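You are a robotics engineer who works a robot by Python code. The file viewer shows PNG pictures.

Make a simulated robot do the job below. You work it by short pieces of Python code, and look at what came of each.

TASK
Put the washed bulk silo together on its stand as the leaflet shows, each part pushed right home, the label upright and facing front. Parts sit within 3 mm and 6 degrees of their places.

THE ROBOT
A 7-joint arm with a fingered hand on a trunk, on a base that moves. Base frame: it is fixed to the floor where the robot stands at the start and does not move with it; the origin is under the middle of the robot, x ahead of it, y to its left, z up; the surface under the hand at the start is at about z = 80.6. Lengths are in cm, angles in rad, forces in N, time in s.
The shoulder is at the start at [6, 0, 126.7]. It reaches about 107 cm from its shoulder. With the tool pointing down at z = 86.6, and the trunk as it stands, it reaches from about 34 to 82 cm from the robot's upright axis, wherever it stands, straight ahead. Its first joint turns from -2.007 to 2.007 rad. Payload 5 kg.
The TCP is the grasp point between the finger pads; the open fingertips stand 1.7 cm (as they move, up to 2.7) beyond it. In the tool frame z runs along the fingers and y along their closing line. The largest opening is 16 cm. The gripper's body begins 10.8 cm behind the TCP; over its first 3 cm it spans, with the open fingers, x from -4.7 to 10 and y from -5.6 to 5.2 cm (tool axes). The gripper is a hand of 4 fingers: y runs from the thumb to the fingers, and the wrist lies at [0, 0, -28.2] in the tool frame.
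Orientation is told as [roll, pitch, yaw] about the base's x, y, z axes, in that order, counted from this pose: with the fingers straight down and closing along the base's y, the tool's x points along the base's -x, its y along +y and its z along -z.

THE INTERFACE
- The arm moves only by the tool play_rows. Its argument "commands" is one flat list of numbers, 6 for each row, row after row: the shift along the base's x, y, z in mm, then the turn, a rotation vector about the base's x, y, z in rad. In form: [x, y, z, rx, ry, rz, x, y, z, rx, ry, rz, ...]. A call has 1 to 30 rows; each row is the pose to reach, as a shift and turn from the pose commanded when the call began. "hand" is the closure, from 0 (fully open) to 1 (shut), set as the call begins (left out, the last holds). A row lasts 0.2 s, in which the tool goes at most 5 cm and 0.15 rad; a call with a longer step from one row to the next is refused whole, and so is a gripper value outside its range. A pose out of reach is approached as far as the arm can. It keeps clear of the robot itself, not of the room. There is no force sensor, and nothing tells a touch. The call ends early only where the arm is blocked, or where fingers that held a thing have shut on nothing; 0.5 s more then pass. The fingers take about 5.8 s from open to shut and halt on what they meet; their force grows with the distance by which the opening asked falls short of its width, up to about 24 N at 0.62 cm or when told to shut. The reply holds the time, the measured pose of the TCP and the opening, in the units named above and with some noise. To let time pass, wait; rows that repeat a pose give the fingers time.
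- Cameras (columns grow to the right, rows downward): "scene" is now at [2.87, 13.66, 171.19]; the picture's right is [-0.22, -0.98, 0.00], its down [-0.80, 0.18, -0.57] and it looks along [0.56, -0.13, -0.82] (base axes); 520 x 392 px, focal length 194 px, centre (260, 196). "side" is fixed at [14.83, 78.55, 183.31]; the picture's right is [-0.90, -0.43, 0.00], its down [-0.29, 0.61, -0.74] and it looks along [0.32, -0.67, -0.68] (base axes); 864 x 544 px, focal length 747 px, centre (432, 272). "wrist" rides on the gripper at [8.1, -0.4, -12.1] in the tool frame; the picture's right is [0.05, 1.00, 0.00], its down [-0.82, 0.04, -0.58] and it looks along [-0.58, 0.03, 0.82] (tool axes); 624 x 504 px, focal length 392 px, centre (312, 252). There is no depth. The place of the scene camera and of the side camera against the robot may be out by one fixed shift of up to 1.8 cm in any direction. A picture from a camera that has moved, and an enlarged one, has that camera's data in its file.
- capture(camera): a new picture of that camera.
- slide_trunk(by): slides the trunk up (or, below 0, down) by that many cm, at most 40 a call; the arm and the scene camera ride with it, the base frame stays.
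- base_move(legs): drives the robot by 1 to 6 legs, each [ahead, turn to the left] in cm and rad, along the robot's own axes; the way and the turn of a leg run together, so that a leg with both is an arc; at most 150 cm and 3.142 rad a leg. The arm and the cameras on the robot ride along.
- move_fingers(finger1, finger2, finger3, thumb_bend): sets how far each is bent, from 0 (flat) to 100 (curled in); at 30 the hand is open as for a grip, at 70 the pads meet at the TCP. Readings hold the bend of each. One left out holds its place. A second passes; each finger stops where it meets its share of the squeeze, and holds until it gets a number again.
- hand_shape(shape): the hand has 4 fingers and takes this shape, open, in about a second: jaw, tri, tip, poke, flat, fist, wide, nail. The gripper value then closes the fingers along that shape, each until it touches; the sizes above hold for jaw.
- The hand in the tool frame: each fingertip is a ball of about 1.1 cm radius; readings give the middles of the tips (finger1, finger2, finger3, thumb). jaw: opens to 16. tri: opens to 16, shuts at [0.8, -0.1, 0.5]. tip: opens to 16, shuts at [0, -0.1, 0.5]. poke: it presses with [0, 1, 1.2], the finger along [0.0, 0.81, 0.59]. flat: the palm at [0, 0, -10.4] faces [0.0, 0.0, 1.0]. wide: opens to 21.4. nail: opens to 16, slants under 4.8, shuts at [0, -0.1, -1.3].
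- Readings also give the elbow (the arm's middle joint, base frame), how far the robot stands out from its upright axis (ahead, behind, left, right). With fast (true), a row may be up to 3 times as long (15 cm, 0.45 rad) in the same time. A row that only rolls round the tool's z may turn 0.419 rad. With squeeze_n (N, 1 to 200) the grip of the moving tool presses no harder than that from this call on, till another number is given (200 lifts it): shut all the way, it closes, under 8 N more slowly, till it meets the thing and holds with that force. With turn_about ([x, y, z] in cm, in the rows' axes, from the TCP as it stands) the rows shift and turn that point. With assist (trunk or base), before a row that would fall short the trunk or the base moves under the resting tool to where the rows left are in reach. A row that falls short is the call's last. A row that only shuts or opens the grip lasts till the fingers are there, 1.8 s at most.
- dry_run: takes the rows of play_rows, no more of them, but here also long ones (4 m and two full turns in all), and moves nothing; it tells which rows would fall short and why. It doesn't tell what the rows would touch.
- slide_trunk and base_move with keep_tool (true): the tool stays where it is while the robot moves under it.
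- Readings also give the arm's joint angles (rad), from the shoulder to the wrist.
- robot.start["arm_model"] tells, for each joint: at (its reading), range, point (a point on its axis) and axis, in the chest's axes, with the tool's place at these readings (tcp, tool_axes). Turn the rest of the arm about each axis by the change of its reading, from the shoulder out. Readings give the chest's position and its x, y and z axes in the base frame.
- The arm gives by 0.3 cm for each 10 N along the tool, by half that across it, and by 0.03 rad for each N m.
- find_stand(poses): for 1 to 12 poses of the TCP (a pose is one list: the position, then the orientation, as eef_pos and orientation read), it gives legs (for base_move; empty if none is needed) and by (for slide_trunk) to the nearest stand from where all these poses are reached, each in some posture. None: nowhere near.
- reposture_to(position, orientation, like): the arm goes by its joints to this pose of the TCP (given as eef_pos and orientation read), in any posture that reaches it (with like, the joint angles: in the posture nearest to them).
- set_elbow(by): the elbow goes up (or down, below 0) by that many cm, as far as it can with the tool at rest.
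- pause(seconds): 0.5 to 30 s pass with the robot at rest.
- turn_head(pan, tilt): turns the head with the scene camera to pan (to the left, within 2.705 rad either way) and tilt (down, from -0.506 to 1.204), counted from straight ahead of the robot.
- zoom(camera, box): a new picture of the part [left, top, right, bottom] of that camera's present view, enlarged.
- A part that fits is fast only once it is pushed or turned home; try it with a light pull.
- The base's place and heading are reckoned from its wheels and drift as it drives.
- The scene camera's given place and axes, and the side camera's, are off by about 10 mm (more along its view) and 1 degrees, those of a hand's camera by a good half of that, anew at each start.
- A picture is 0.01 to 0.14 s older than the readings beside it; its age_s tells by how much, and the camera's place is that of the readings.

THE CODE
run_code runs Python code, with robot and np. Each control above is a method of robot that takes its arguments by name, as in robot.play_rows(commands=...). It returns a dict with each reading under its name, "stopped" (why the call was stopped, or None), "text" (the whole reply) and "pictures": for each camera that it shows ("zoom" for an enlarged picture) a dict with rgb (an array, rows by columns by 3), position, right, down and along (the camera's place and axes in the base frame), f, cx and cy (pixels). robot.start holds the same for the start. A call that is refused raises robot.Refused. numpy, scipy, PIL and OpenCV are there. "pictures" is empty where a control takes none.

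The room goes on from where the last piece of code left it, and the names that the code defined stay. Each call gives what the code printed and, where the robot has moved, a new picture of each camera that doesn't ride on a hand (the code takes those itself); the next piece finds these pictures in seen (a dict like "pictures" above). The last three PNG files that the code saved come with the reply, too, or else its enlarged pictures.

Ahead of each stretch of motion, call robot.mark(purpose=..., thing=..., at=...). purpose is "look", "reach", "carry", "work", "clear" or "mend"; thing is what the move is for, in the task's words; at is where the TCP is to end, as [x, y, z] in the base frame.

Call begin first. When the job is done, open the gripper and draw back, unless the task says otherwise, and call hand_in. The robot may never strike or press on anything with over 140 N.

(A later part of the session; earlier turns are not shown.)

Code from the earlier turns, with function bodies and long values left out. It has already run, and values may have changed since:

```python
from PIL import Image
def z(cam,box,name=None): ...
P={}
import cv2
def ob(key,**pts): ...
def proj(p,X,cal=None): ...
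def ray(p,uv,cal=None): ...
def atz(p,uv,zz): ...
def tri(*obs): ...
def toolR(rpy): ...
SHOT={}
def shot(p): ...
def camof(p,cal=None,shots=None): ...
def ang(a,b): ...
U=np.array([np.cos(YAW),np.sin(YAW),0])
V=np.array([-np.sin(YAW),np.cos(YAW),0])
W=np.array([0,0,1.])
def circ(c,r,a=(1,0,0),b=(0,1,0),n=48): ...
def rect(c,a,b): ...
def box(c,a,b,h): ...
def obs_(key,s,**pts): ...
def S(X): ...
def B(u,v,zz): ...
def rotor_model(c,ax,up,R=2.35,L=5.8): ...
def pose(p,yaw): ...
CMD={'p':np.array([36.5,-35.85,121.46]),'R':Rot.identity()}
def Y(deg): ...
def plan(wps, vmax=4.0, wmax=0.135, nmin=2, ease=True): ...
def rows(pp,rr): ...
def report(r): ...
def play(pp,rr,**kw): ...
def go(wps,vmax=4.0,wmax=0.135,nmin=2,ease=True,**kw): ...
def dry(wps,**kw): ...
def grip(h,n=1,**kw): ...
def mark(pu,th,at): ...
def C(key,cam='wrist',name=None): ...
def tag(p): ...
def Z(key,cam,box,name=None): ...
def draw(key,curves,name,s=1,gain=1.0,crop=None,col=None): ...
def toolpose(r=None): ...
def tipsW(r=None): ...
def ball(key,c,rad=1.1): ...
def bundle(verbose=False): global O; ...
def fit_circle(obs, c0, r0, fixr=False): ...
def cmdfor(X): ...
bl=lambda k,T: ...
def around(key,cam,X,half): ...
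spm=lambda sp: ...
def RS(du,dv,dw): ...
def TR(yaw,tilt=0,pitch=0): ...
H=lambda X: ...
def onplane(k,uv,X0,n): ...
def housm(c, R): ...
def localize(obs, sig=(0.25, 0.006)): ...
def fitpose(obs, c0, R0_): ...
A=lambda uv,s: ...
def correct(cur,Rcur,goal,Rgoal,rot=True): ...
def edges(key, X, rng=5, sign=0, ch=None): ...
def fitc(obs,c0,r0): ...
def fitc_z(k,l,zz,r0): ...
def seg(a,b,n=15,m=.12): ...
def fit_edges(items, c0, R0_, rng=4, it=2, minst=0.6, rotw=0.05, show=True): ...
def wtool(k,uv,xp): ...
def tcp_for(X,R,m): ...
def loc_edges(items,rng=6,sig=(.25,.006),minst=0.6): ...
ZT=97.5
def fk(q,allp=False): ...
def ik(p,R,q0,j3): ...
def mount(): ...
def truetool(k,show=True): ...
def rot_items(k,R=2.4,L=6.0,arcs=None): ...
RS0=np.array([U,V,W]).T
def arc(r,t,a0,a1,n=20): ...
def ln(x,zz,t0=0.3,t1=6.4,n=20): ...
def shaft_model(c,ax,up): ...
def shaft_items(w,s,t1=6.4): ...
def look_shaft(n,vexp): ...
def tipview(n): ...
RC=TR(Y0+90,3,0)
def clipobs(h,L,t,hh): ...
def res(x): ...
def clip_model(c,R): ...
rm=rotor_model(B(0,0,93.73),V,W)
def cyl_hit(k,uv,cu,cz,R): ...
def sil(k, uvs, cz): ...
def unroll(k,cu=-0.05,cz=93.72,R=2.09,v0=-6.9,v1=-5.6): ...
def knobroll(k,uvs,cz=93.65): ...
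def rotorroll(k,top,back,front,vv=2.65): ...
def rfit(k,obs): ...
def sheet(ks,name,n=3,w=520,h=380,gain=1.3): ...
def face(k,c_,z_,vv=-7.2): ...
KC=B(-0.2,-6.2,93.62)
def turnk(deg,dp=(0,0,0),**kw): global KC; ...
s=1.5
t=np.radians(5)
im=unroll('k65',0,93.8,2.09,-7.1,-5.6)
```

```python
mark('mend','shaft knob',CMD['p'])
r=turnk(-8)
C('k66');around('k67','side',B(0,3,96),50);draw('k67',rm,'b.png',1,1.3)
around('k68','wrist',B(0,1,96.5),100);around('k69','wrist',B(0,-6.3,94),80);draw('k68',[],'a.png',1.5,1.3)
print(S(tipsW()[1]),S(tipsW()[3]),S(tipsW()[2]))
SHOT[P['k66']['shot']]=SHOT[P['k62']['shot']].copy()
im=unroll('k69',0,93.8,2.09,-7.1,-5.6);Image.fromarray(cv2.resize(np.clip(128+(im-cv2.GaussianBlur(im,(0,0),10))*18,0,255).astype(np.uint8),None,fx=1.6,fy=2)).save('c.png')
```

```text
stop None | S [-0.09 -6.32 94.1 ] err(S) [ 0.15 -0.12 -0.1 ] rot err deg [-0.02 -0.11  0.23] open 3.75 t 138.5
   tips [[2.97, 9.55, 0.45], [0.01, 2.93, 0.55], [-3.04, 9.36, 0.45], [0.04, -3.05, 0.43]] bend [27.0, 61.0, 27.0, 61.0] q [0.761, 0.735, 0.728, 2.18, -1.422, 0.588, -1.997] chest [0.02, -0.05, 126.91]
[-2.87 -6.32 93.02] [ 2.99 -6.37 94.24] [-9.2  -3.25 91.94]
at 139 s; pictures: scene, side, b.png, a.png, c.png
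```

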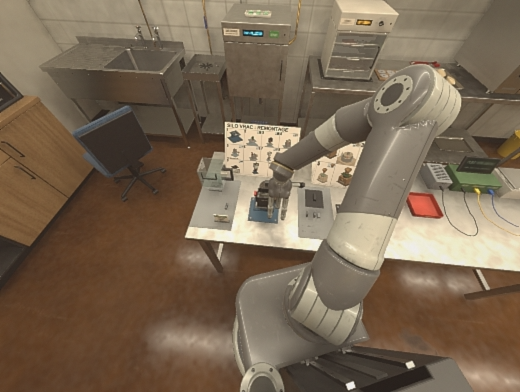

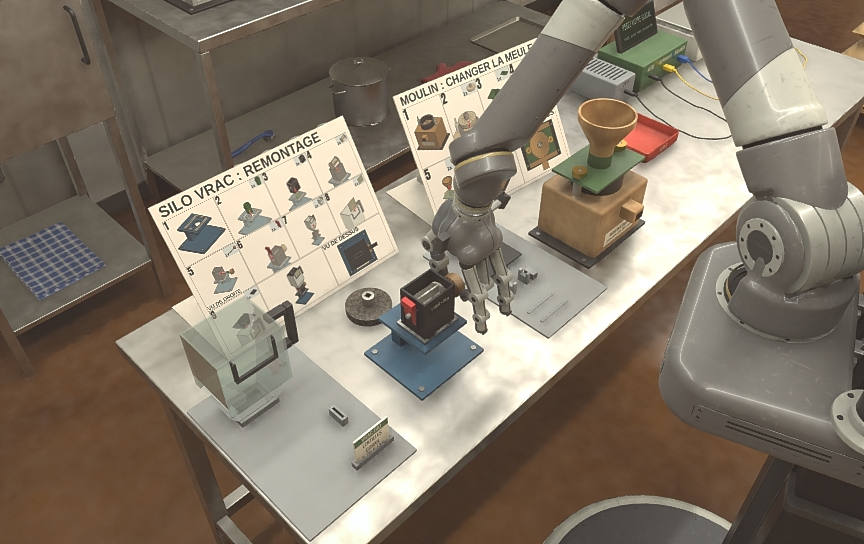

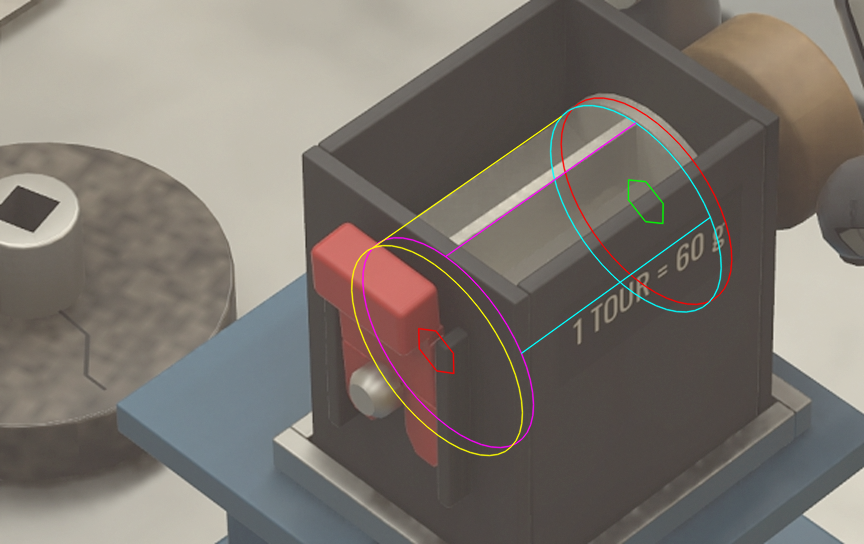

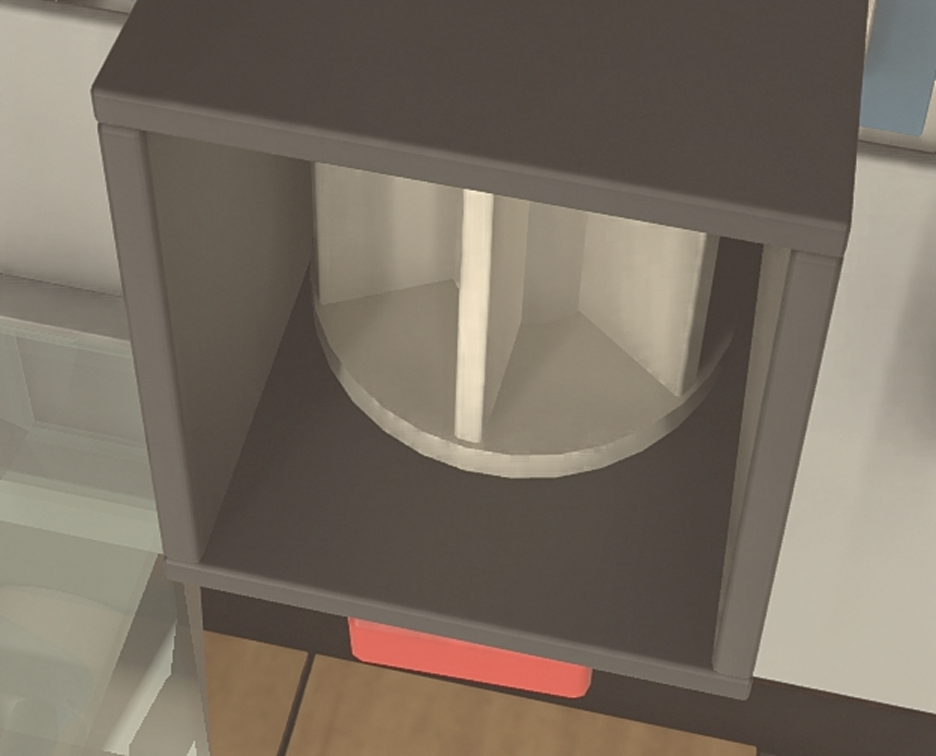

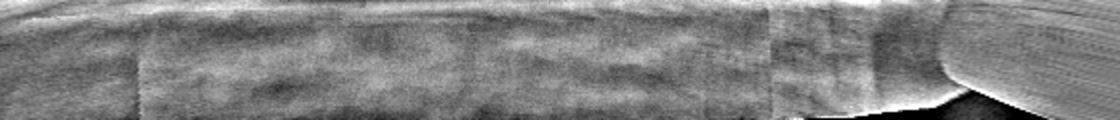

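```python
localize([('k68',B(2.9,-3.57,ZT),A((90,88),s)),('k68',B(-2.9,-3.57,ZT),A((852,221),s)),('k68',B(-2.9,3.57,ZT),A((749,701),s)),('k68',B(2.9,3.57,ZT),A((168,581),s))])
truetool('k66')
rotorroll('k68',(468,441),(321,304),(680,396))
draw('k69',[],'a.png',1.5,1.0)
im=unroll('k69',0,93.82,2.09,-7.1,-5.6);Image.fromarray(cv2.resize(np.clip(128+(im-cv2.GaussianBlur(im,(0,0),10))*18,0,255).astype(np.uint8),None,fx=1.6,fy=2)).save('c.png')
```

```text
loc [-0.14 -0.01 -0.08] [0.47 0.21 0.19] max px 1.1328129879877338
true tool [-0.02 -6.43 94.26] minus cmd [ 0.21 -0.23  0.05] rot [-0.41  0.22  0.1 ]
[[ 0.22  2.65 96.  ]
 [ 2.12  2.65 94.78]
 [-1.81  2.65 95.06]]
roll by side vanes 4.185912398707161 by top 3.4168935946517993
at 139 s; pictures: a.png, c.png
```

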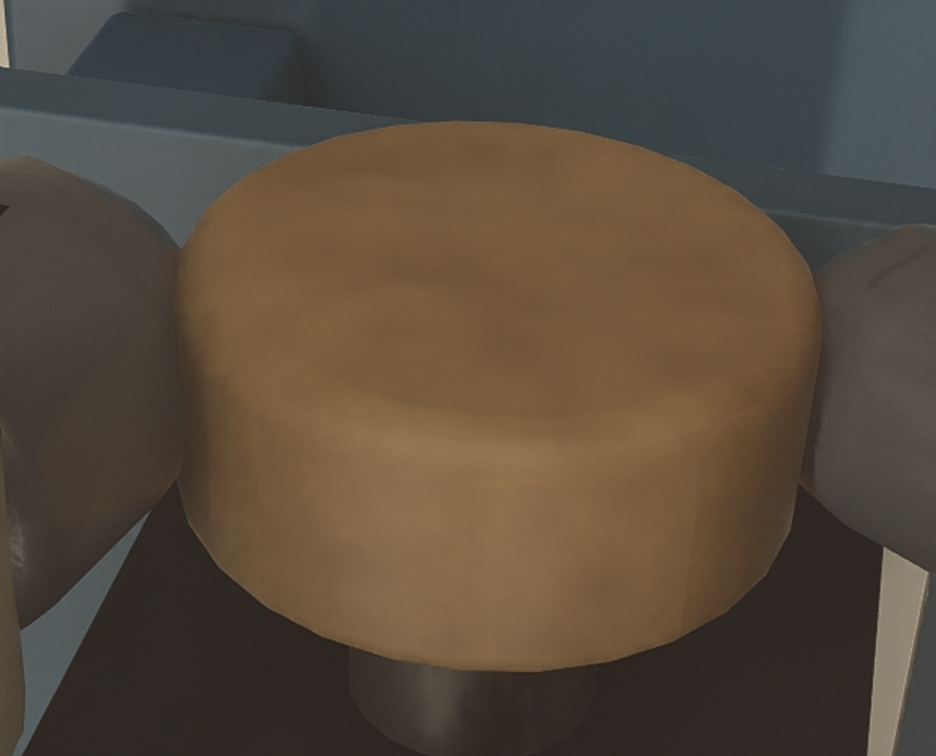

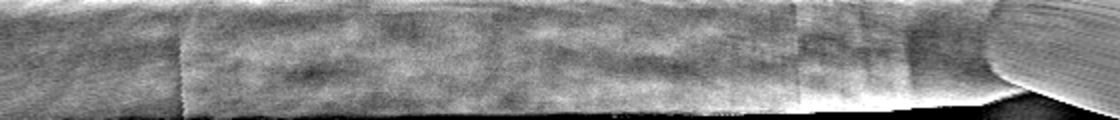

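```python
mark('mend','shaft knob',CMD['p'])
D1,D2=RS(0,-5,0),RS(0,8,0)
r=go([(KC+D1.apply(CMD['p']-KC),D1*CMD['R']),(KC+D2.apply(CMD['p']-KC)-0.06*W,D2*CMD['R'])],wmax=0.05);KC=KC-0.06*W
C('k70');around('k71','side',B(0,3,96),50);draw('k71',rm,'b.png',1,1.3)
around('k72','wrist',B(0,1,96.5),100);around('k73','wrist',B(0,-6.3,94),80);draw('k72',[],'a.png',1.5,1.3)
print(S(tipsW()[1]),S(tipsW()[3]),S(tipsW()[2]))
```

```text
stop None | S [-0.04 -6.07 94.08] err(S) [ 0.13  0.13 -0.07] rot err deg [0.15 0.09 0.17] open 3.75 t 140.7
   tips [[2.97, 9.55, 0.45], [0.01, 2.93, 0.55], [-3.04, 9.36, 0.45], [0.04, -3.05, 0.43]] bend [27.0, 61.0, 27.0, 61.0] q [0.806, 0.817, 0.794, 2.059, -1.215, 0.775, -2.332] chest [0.05, -0.05, 126.91]
[-2.94 -6.06 93.41] [ 3.03 -6.12 93.78] [-9.36 -2.99 93.25]
at 141 s; pictures: scene, side, b.png, a.png
```

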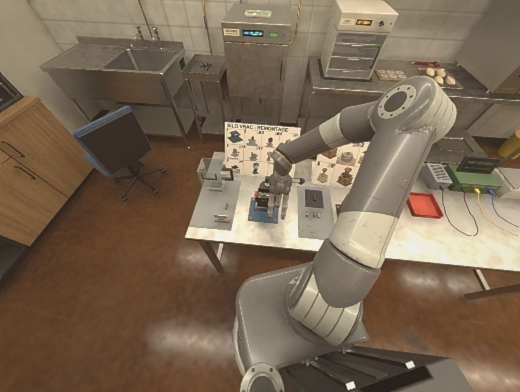

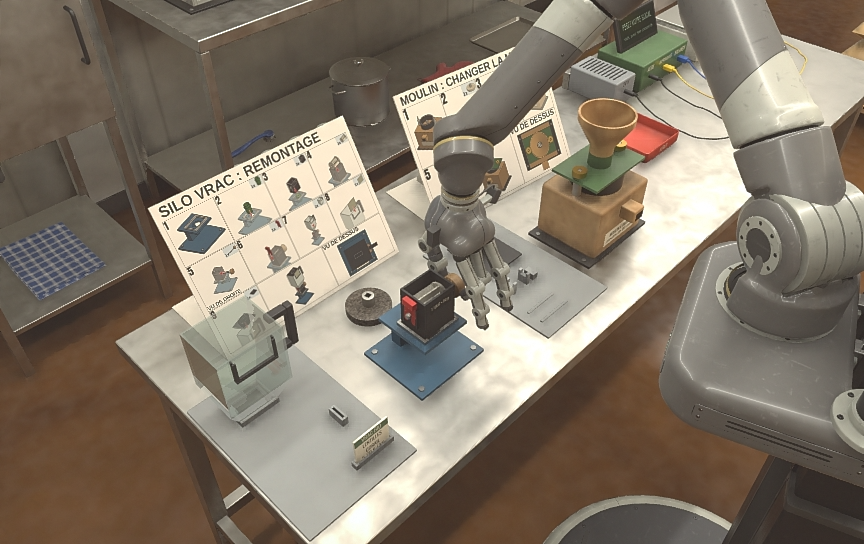

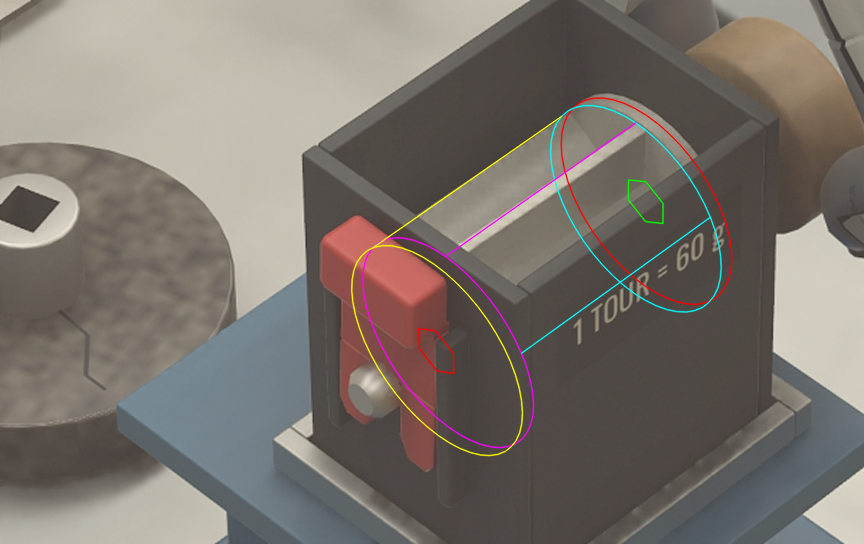

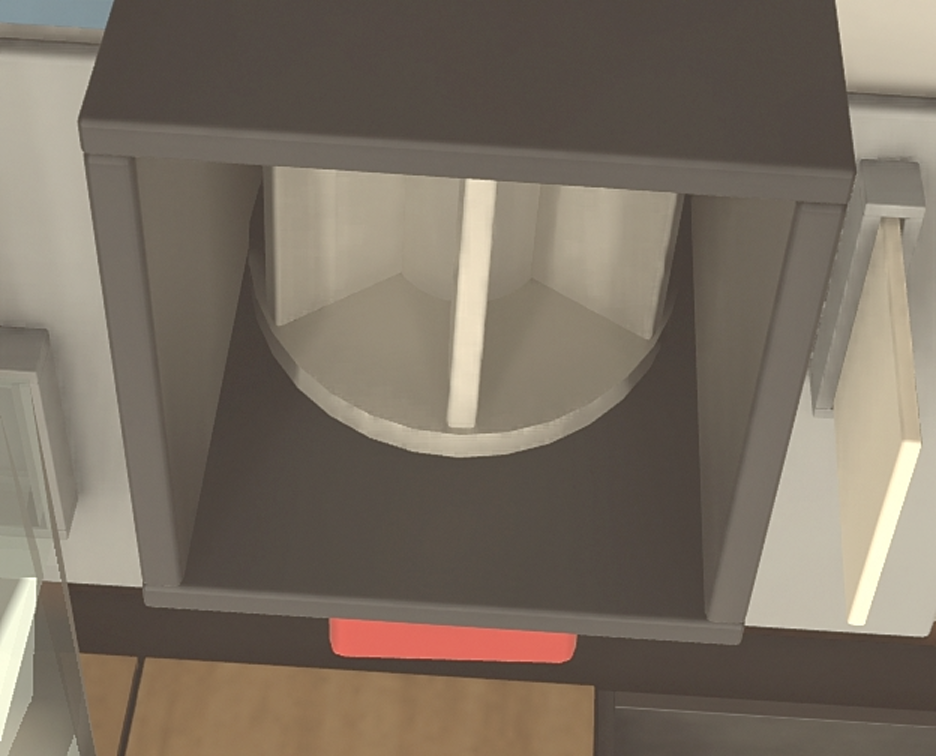

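```python
localize([('k72',B(2.9,-3.57,ZT),A((78,121),s)),('k72',B(-2.9,-3.57,ZT),A((855,172),s)),('k72',B(-2.9,3.57,ZT),A((741,645),s)),('k72',B(2.9,3.57,ZT),A((145,606),s))])
truetool('k70')
rotorroll('k72',(461,427),(279,325),(649,338))
draw('k73',[circ(B(0,-7.0,93.78),2.09,U,W),circ(B(0,-5.45,93.78),2.09,U,W)],'a.png',1.5,1.0)
im=unroll('k73',0,93.78,2.09,-7.1,-5.6);Image.fromarray(cv2.resize(np.clip(128+(im-cv2.GaussianBlur(im,(0,0),10))*18,0,255).astype(np.uint8),None,fx=1.6,fy=2)).save('c.png')
```

```text
loc [ 0.15 -0.1  -0.29] [ 0.08 -0.22 -0.01] max px 0.19254964982440015
true tool [ 0.   -6.44 94.21] minus cmd [ 0.17 -0.24  0.06] rot [-0.11  0.01  0.25]
[[-0.03  2.65 95.98]
 [ 1.96  2.65 94.96]
 [-1.95  2.65 94.83]]
roll by side vanes -1.944212768107251 by top -2.1708138737482954
at 141 s; pictures: a.png, c.png
```

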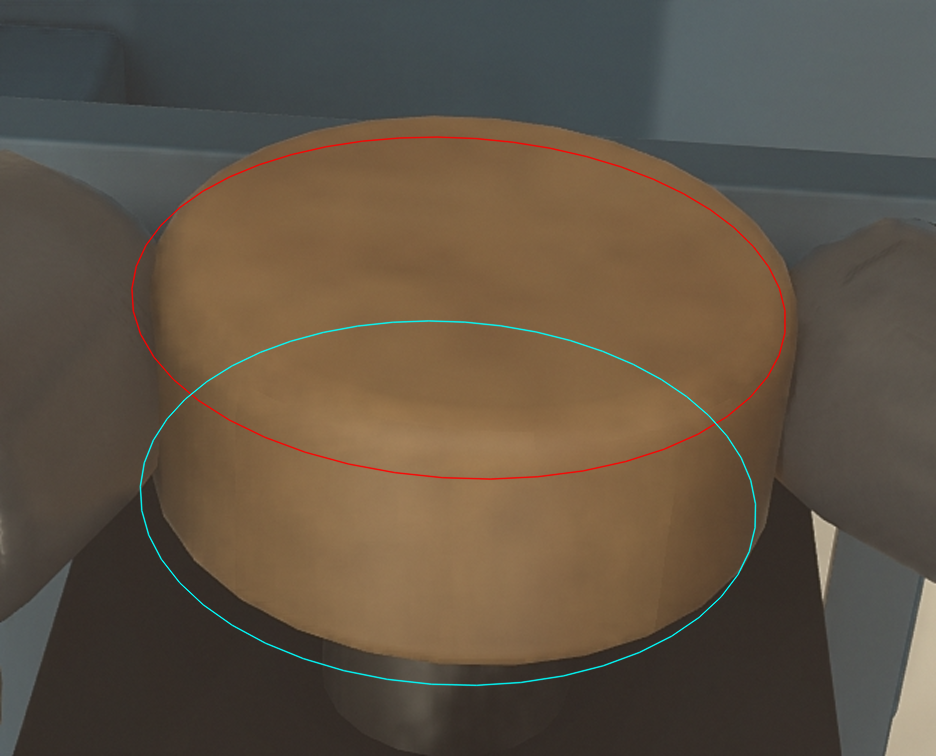

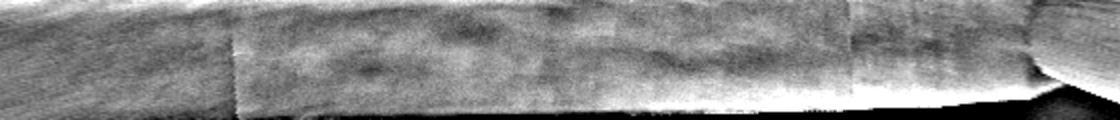

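```python
mark('clear','shaft knob',CMD['p'])
r=grip(0.69,2)
C('k74');around('k75','side',B(0,3,96),50);draw('k75',rm,'b.png',1,1.3)
around('k76','wrist',B(0,1,96.5),100);around('k77','wrist',B(0,-6.3,94),80);draw('k76',[],'a.png',1.5,1.3);draw('k77',[],'c.png',1.5,1.0)
```

```text
stop None | S [-0.02 -6.08 94.1 ] err(S) [ 0.14  0.12 -0.05] rot err deg [0.15 0.09 0.17] open 4.96 t 142.2
   tips [[2.99, 12.44, -1.5], [0.0, 3.47, 0.62], [-3.02, 12.34, -1.41], [0.03, -3.69, 0.38]] bend [3.0, 58.0, 2.0, 58.0] q [0.806, 0.817, 0.794, 2.059, -1.215, 0.775, -2.33] chest [0.04, -0.05, 126.9]
at 142 s; pictures: scene, side, b.png, a.png, c.png
```

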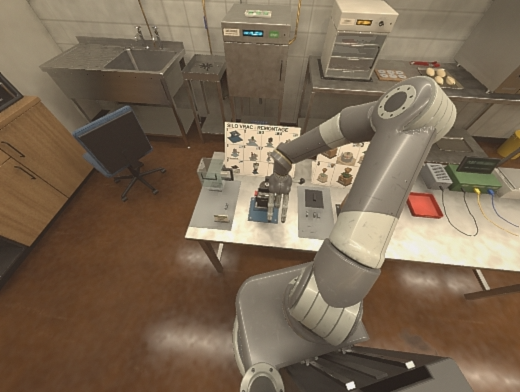

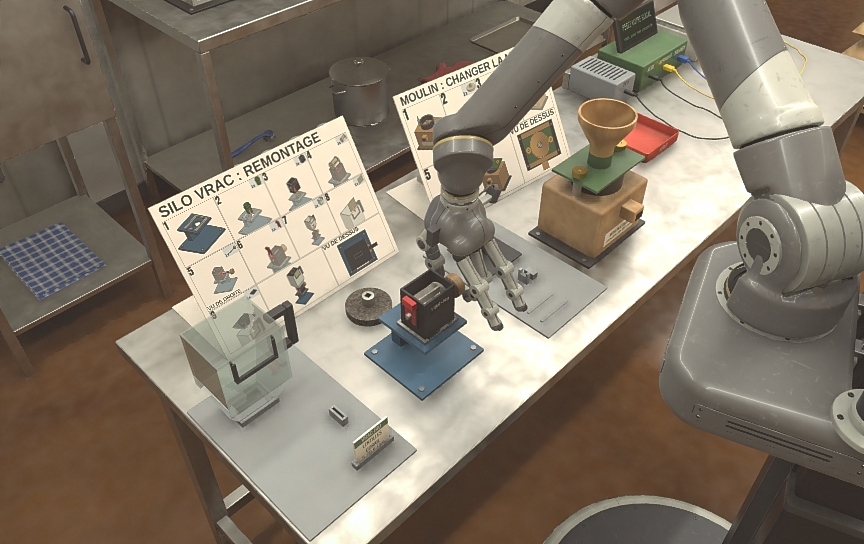

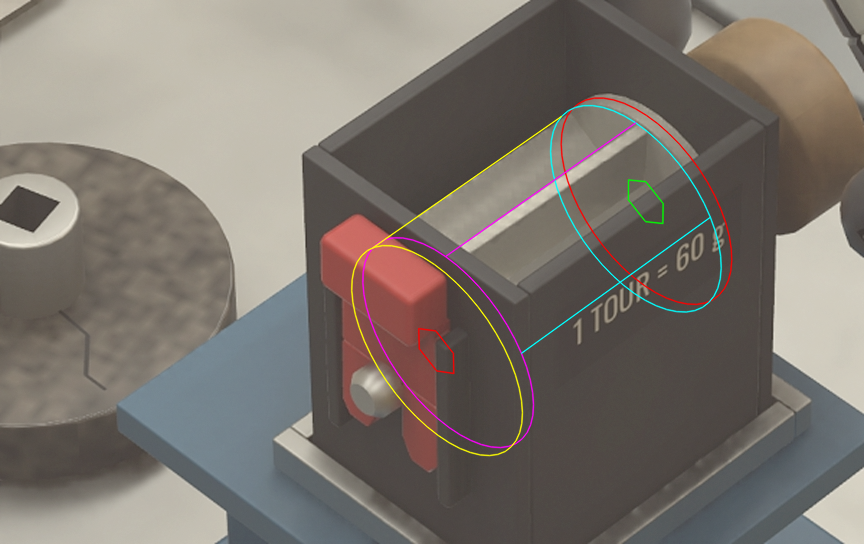

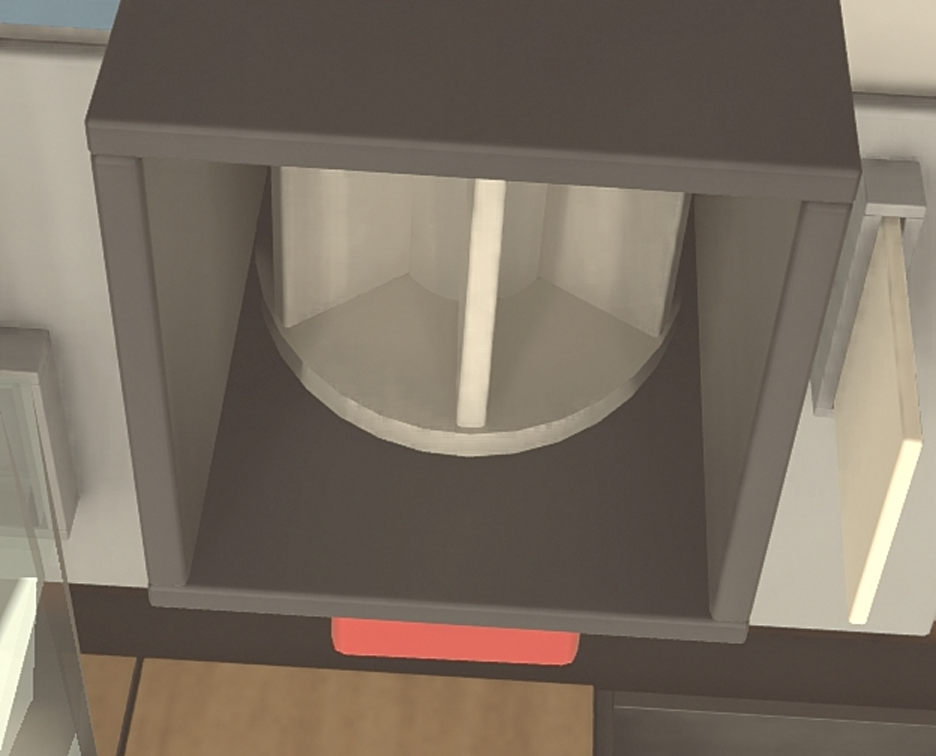

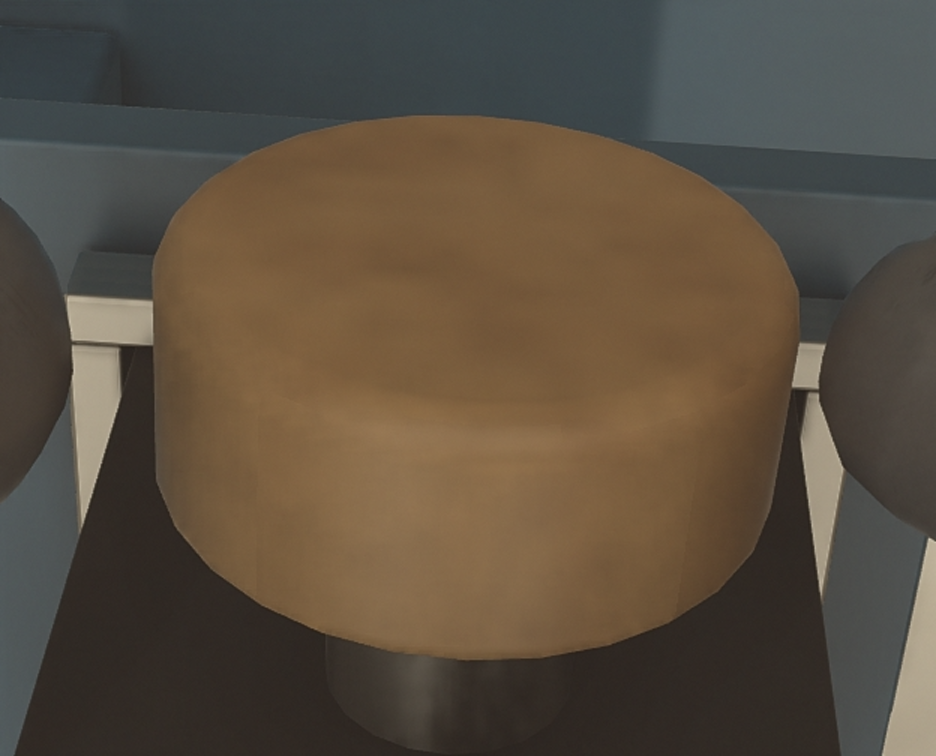

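```python
localize([('k76',B(2.9,-3.57,ZT),A((84,120),s)),('k76',B(-2.9,-3.57,ZT),A((862,171),s)),('k76',B(-2.9,3.57,ZT),A((746,643),s)),('k76',B(2.9,3.57,ZT),A((150,605),s))])
rotorroll('k76',(471,426),(287,328),(657,335))
im=knobroll('k77',[A((154,380),s),A((789,380),s)],93.75)
mark('clear','shaft knob',B(-0.25,-6.0,98.2))
r=go([(B(-0.28,-6.2,95.2),None),(B(-0.25,-5.9,98.2),RS(0,-3,0)*RC)],vmax=1.6)
Rk_=RS(0,0,2)*RC
mark('reach','red clip',B(-0.1,5.02,97.42))
r=go([(B(-0.2,-4.0,100.2),None),(B(-0.1,2.5,100.4),Rk_),(B(-0.1,5.1,99.4),None),(B(-0.1,5.05,97.42),None)],vmax=2.0,hand=0.775)
C('k78');around('k79','side',B(0,3,96),50);draw('k79',[],'b.png',1,1.3)
around('k80','wrist',B(0,4,97),110);draw('k80',[],'a.png',1.5,1.3)
print(S(tipsW()[1]),S(tipsW()[3]))
```

```text
loc [ 0.09 -0.12 -0.25] [-0.02 -0.12 -0.  ] max px 0.11043749444718287
[[-0.09  2.65 95.98]
 [ 1.92  2.65 95.01]
 [-1.99  2.65 94.81]]
roll by side vanes -2.9440194198246563 by top -2.8261782211165194
knob centre u -0.0878520862693066 2.0690518913361293
seam -42.199999999999605 roll -3.5999999999996035
stop None | S [-0.12 -5.87 98.13] err(S) [ 0.13  0.03 -0.07] rot err deg [ 0.06 -0.   -0.17] open 4.96 t 143.7
   tips [[3.0, 12.61, -1.61], [0.0, 3.47, 0.62], [-2.99, 12.5, -1.45], [0.03, -3.69, 0.38]] bend [1.0, 58.0, 1.0, 58.0] q [0.855, 0.766, 0.878, 2.032, -1.108, 0.897, -2.478] chest [0.05, -0.05, 126.9]
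stop None | S [ 0.07  5.03 97.45] err(S) [ 0.17 -0.02  0.03] rot err deg [-0.06  0.15  0.07] open 3.68 t 146.1
   tips [[2.97, 12.21, -1.33], [-0.03, 2.91, 0.65], [-2.99, 12.5, -1.45], [0.02, -3.01, 0.45]] bend [2.0, 61.0, 1.0, 61.0] q [0.597, 0.864, 0.857, 1.869, -1.094, 1.019, -2.429] chest [0.04, -0.04, 126.9]
[-2.87  4.95 96.96] [ 3.05  5.11 96.84]
at 146 s; pictures: scene, side, b.png, a.png
```

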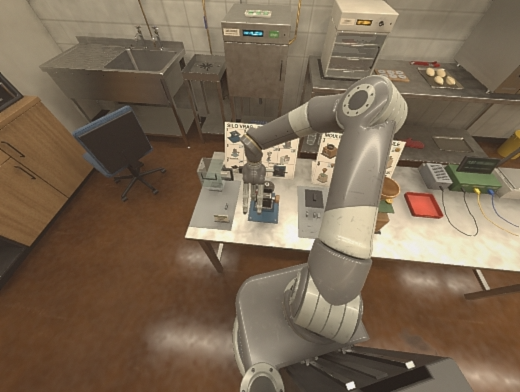

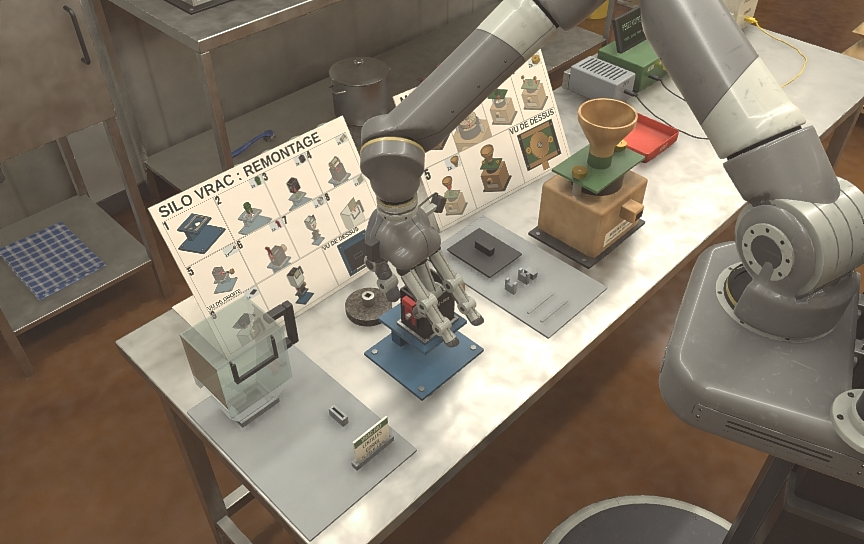

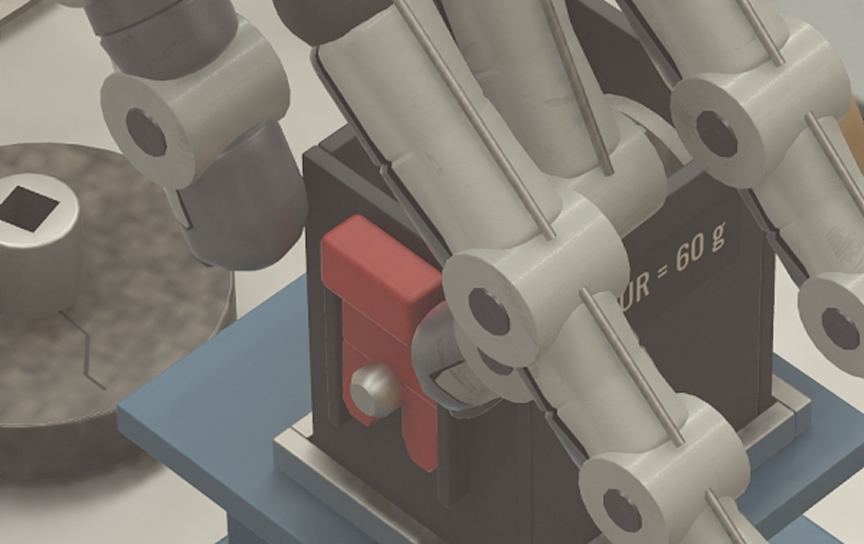

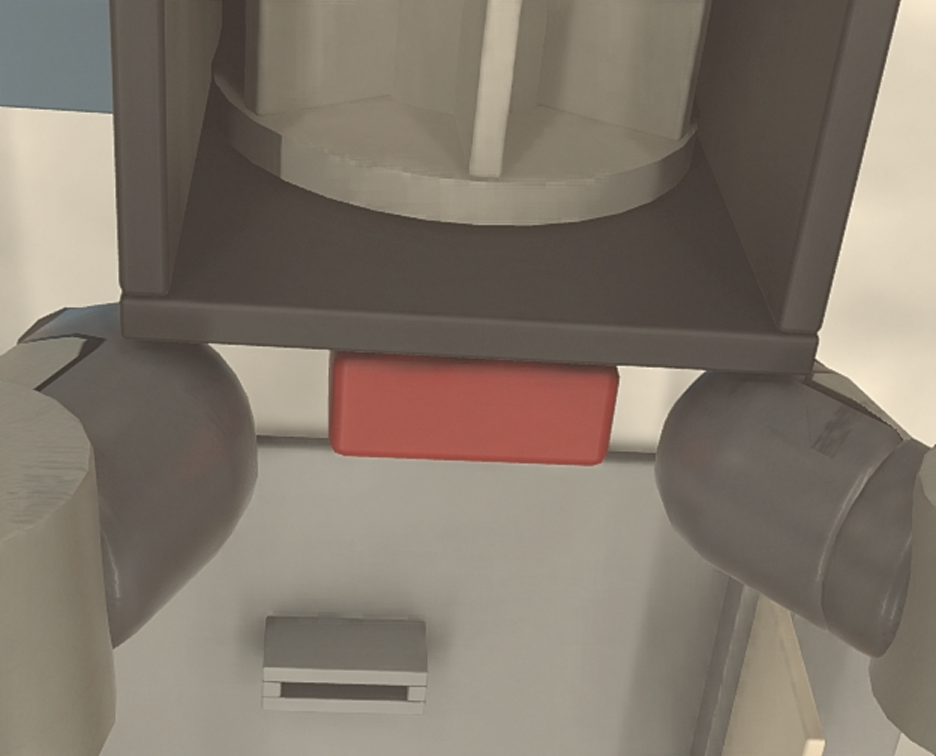

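```python
mark('work','red clip',B(-0.1,5.02,96.9))
r=grip(0.9,2,squeeze_n=16)
r=go([(B(-0.1,5.02,96.87),None)],vmax=0.25)
around('k81','side',B(0,3,96),50);around('k82','wrist',B(0,4,97),110)
r=go([(B(-0.1,5.04,97.7),None)],vmax=0.3)
around('k83','side',B(0,3,96),50);around('k84','wrist',B(0,4,97),110)
cm=clip_model(B(0,3.7,97.3),RS0)
Image.fromarray(np.hstack([draw(k,cm,None,2,1.3,crop=(260,170,520,520)) for k in('k79','k81','k83')])).save('a.png')
Image.fromarray(np.hstack([draw(k,[],None,1,1.3) for k in('k82','k84')])).save('b.png')
```

```text
stop None | S [ 0.07  5.04 97.46] err(S) [ 0.17 -0.01  0.04] rot err deg [-0.06  0.15  0.07] open 2.15 t 147.8
   tips [[2.96, 10.85, -0.16], [0.04, 1.88, 0.64], [-2.93, 10.61, 0.0], [-0.1, -2.31, 0.3]] bend [15.0, 66.0, 16.0, 64.0] q [0.597, 0.864, 0.859, 1.871, -1.094, 1.018, -2.429] chest [0.04, -0.05, 126.9]
stop None | S [ 0.03  5.12 97.11] err(S) [0.13 0.1  0.24] rot err deg [-0.11 -0.02  0.07] open 2.16 t 149.3
   tips [[3.0, 9.66, 0.46], [0.04, 1.88, 0.64], [-2.91, 10.82, -0.06], [-0.1, -2.31, 0.3]] bend [25.0, 66.0, 15.0, 64.0] q [0.593, 0.867, 0.853, 1.869, -1.098, 1.011, -2.423] chest [0.01, -0.04, 126.91]
stop None | S [-0.02  5.02 97.71] err(S) [ 0.08 -0.02  0.01] rot err deg [-0.18  0.09  0.01] open 2.15 t 150.5
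   tips [[3.03, 9.53, 0.57], [0.04, 1.88, 0.64], [-2.91, 10.82, -0.06], [-0.1, -2.31, 0.3]] bend [27.0, 66.0, 15.0, 64.0] q [0.599, 0.857, 0.86, 1.873, -1.089, 1.021, -2.433] chest [0.04, -0.05, 126.9]
at 151 s; pictures: scene, side, a.png, b.png
```

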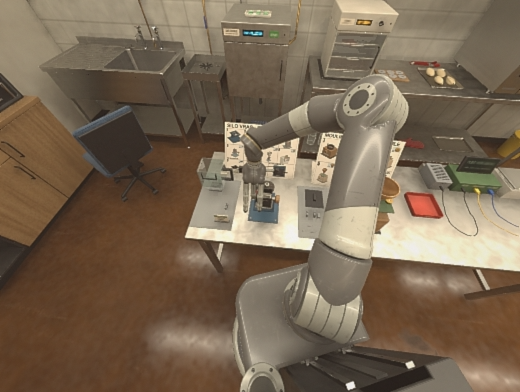

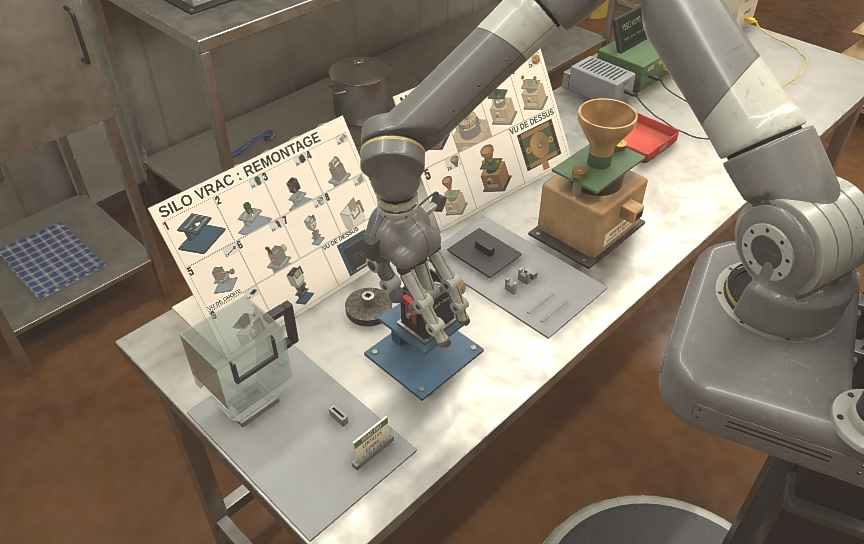

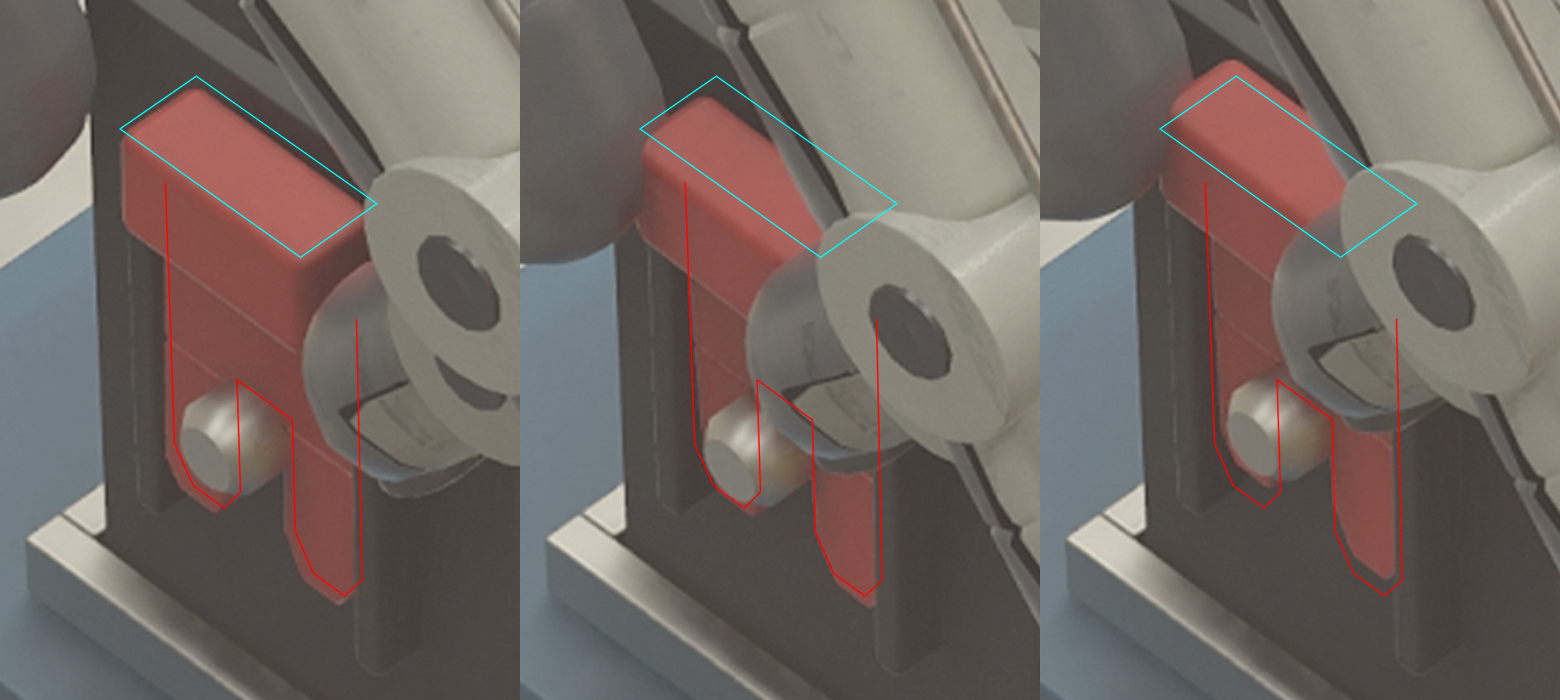

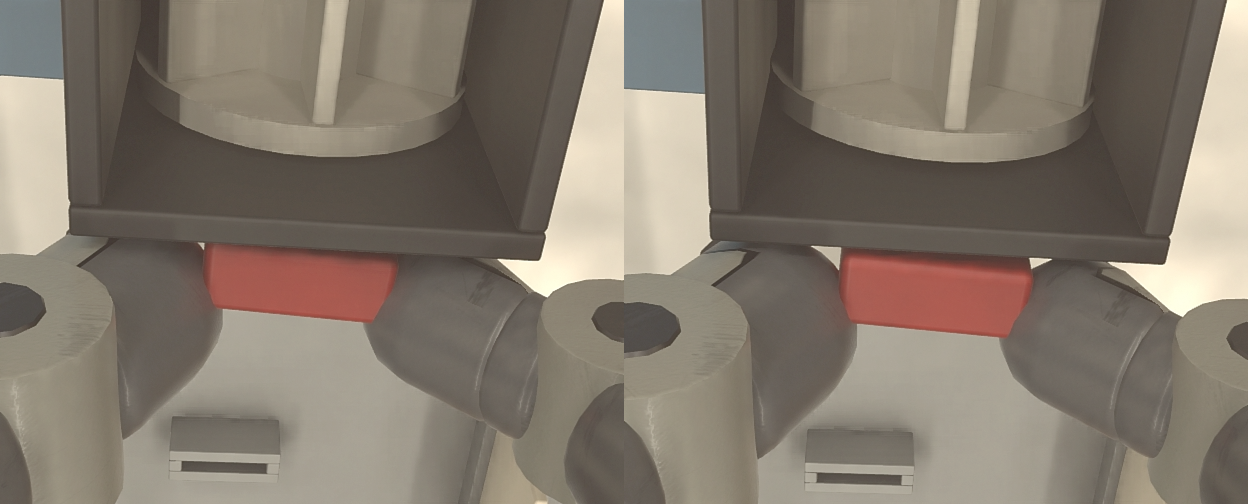

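```python
Z('lf1','side',[160,160,340,273],'a.png');Z('lf2','side',[190,205,350,306],'b.png');Z('lf3','side',[210,250,370,351],'c.png')
```

```text
at 151 s; pictures: a.png, b.png, c.png
```

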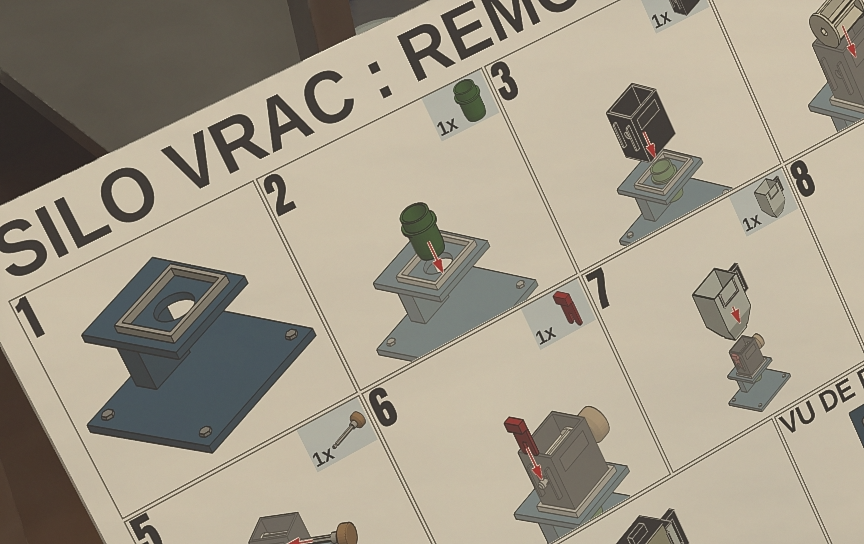

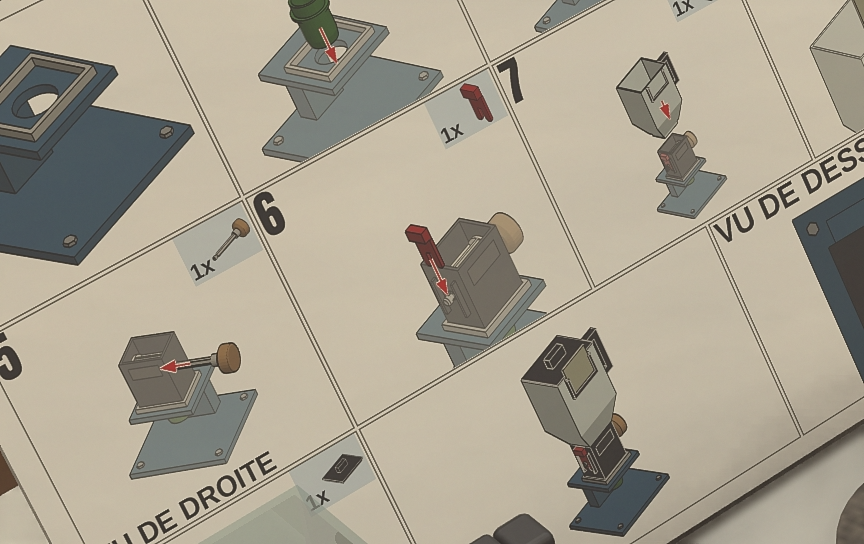

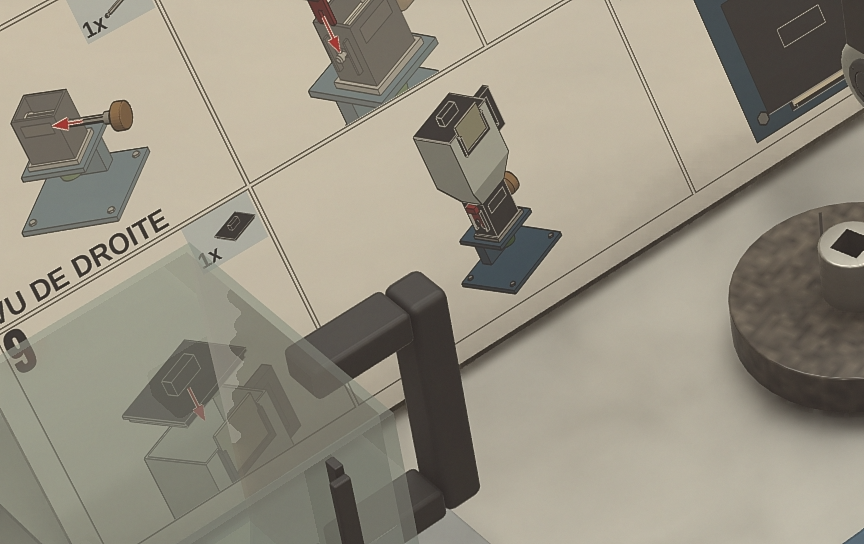

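```python
for k in P:
    if 'last' in P[k] and P[k]['last'] and (39<P[k]['last'].get('clock',0)<56 or 90<P[k]['last'].get('clock',0)<101): print(k,P[k]['last']['clock'],P[k]['cam'],round(P[k]['f']))
def cropat(k,X,hw,hh,curves=[],out=500):
    uv=proj(k,X);sc=P[k]['f']/np.linalg.norm(X-camof(P[k])[0]);s_=out/(2*hw*sc)
    im=draw(k,curves,None,s_,1.4);M=np.float32([[1,0,-(uv[0]*s_-out/2)],[0,1,-(uv[1]*s_-out*hh/hw/2)]])
    im=cv2.warpAffine(im,M,(out,int(out*hh/hw)));cv2.putText(im,k+' '+str(P[k]['last']['clock']),(5,20),0,.7,(255,255,0),2);return im
ref=[circ(B(0,4.8,93.75),.33,U,W)]
Image.fromarray(np.hstack([cropat(k,B(0,4.3,93.75),2,2,ref,380) for k in('st1','st2','st3','st4')])).save('a.png')
ref=[np.array([B(-2.9,-3.57,ZT),B(-2.9,3.57,ZT),B(2.9,3.57,ZT)]),circ(B(0,3.57,93.75),.62,U,W)]
Image.fromarray(np.hstack([cropat(k,B(-1,2,93.5),5,6,ref,480) for k in('s11','s12','s13')])).save('b.png')
```

```text
w8 40.0 wrist 392
s8 40.0 side 4468
c8 40.0 scene 1172
w9 42.2 wrist 392
s9 42.8 side 4468
w9a 40.8 wrist 1164
s10 44.5 side 4468
w10 44.5 wrist 392
w10a 44.5 wrist 1111
c10 44.5 scene 1172
w11 47.0 wrist 392
s11 47.0 side 3226
w12 49.6 wrist 392
s12 53.2 side 4025
w13 55.5 wrist 392
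w13a 55.5 wrist 822
s13 55.5 side 4468
w30 90.9 wrist 392
s30 90.9 side 4958
w30a 90.9 wrist 700
st1 92.5 side 8838
wt1 92.5 wrist 700
st2 93.2 side 8838
wt2 93.2 wrist 700
st3 94.6 side 8838
wt3 94.6 wrist 700
w31 100.8 wrist 392
s31 100.8 side 7132
w31a 100.8 wrist 1221
st4 100.8 side 8838
at 151 s; pictures: a.png, b.png
```

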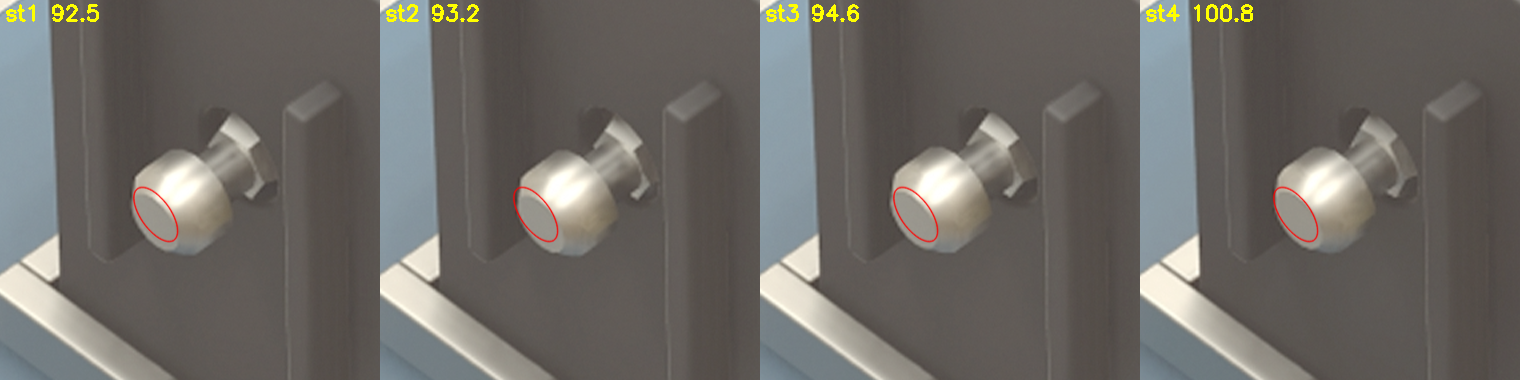

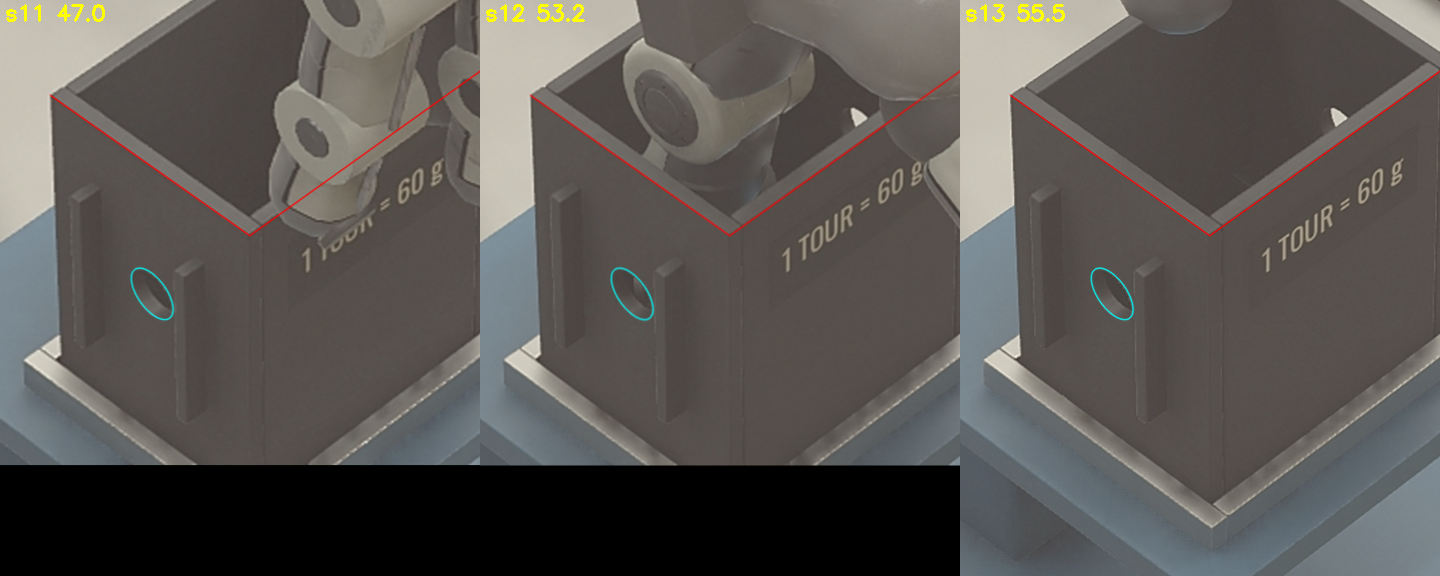

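```python
mark('work','red clip',B(-0.1,5.02,96.85))
r=go([(B(-0.1,5.04,99.0),None)],vmax=0.6,squeeze_n=22)
around('k85','side',B(0,3,96),50);around('k86','wrist',B(0,4,97),110)
draw('k85',cm,'a.png',1,1.3);draw('k86',[],'b.png',1,1.3)
```

```text
stop None | S [-0.01  5.08 98.9 ] err(S) [ 0.09  0.04 -0.1 ] rot err deg [-0.18  0.09  0.01] open 2.08 t 152.0
   tips [[3.03, 9.53, 0.57], [0.04, 1.88, 0.64], [-2.91, 10.82, -0.06], [-0.1, -2.31, 0.3]] bend [27.0, 66.0, 15.0, 64.0] q [0.609, 0.836, 0.876, 1.871, -1.073, 1.042, -2.454] chest [0.04, -0.05, 126.9]
at 152 s; pictures: scene, side, a.png, b.png
```

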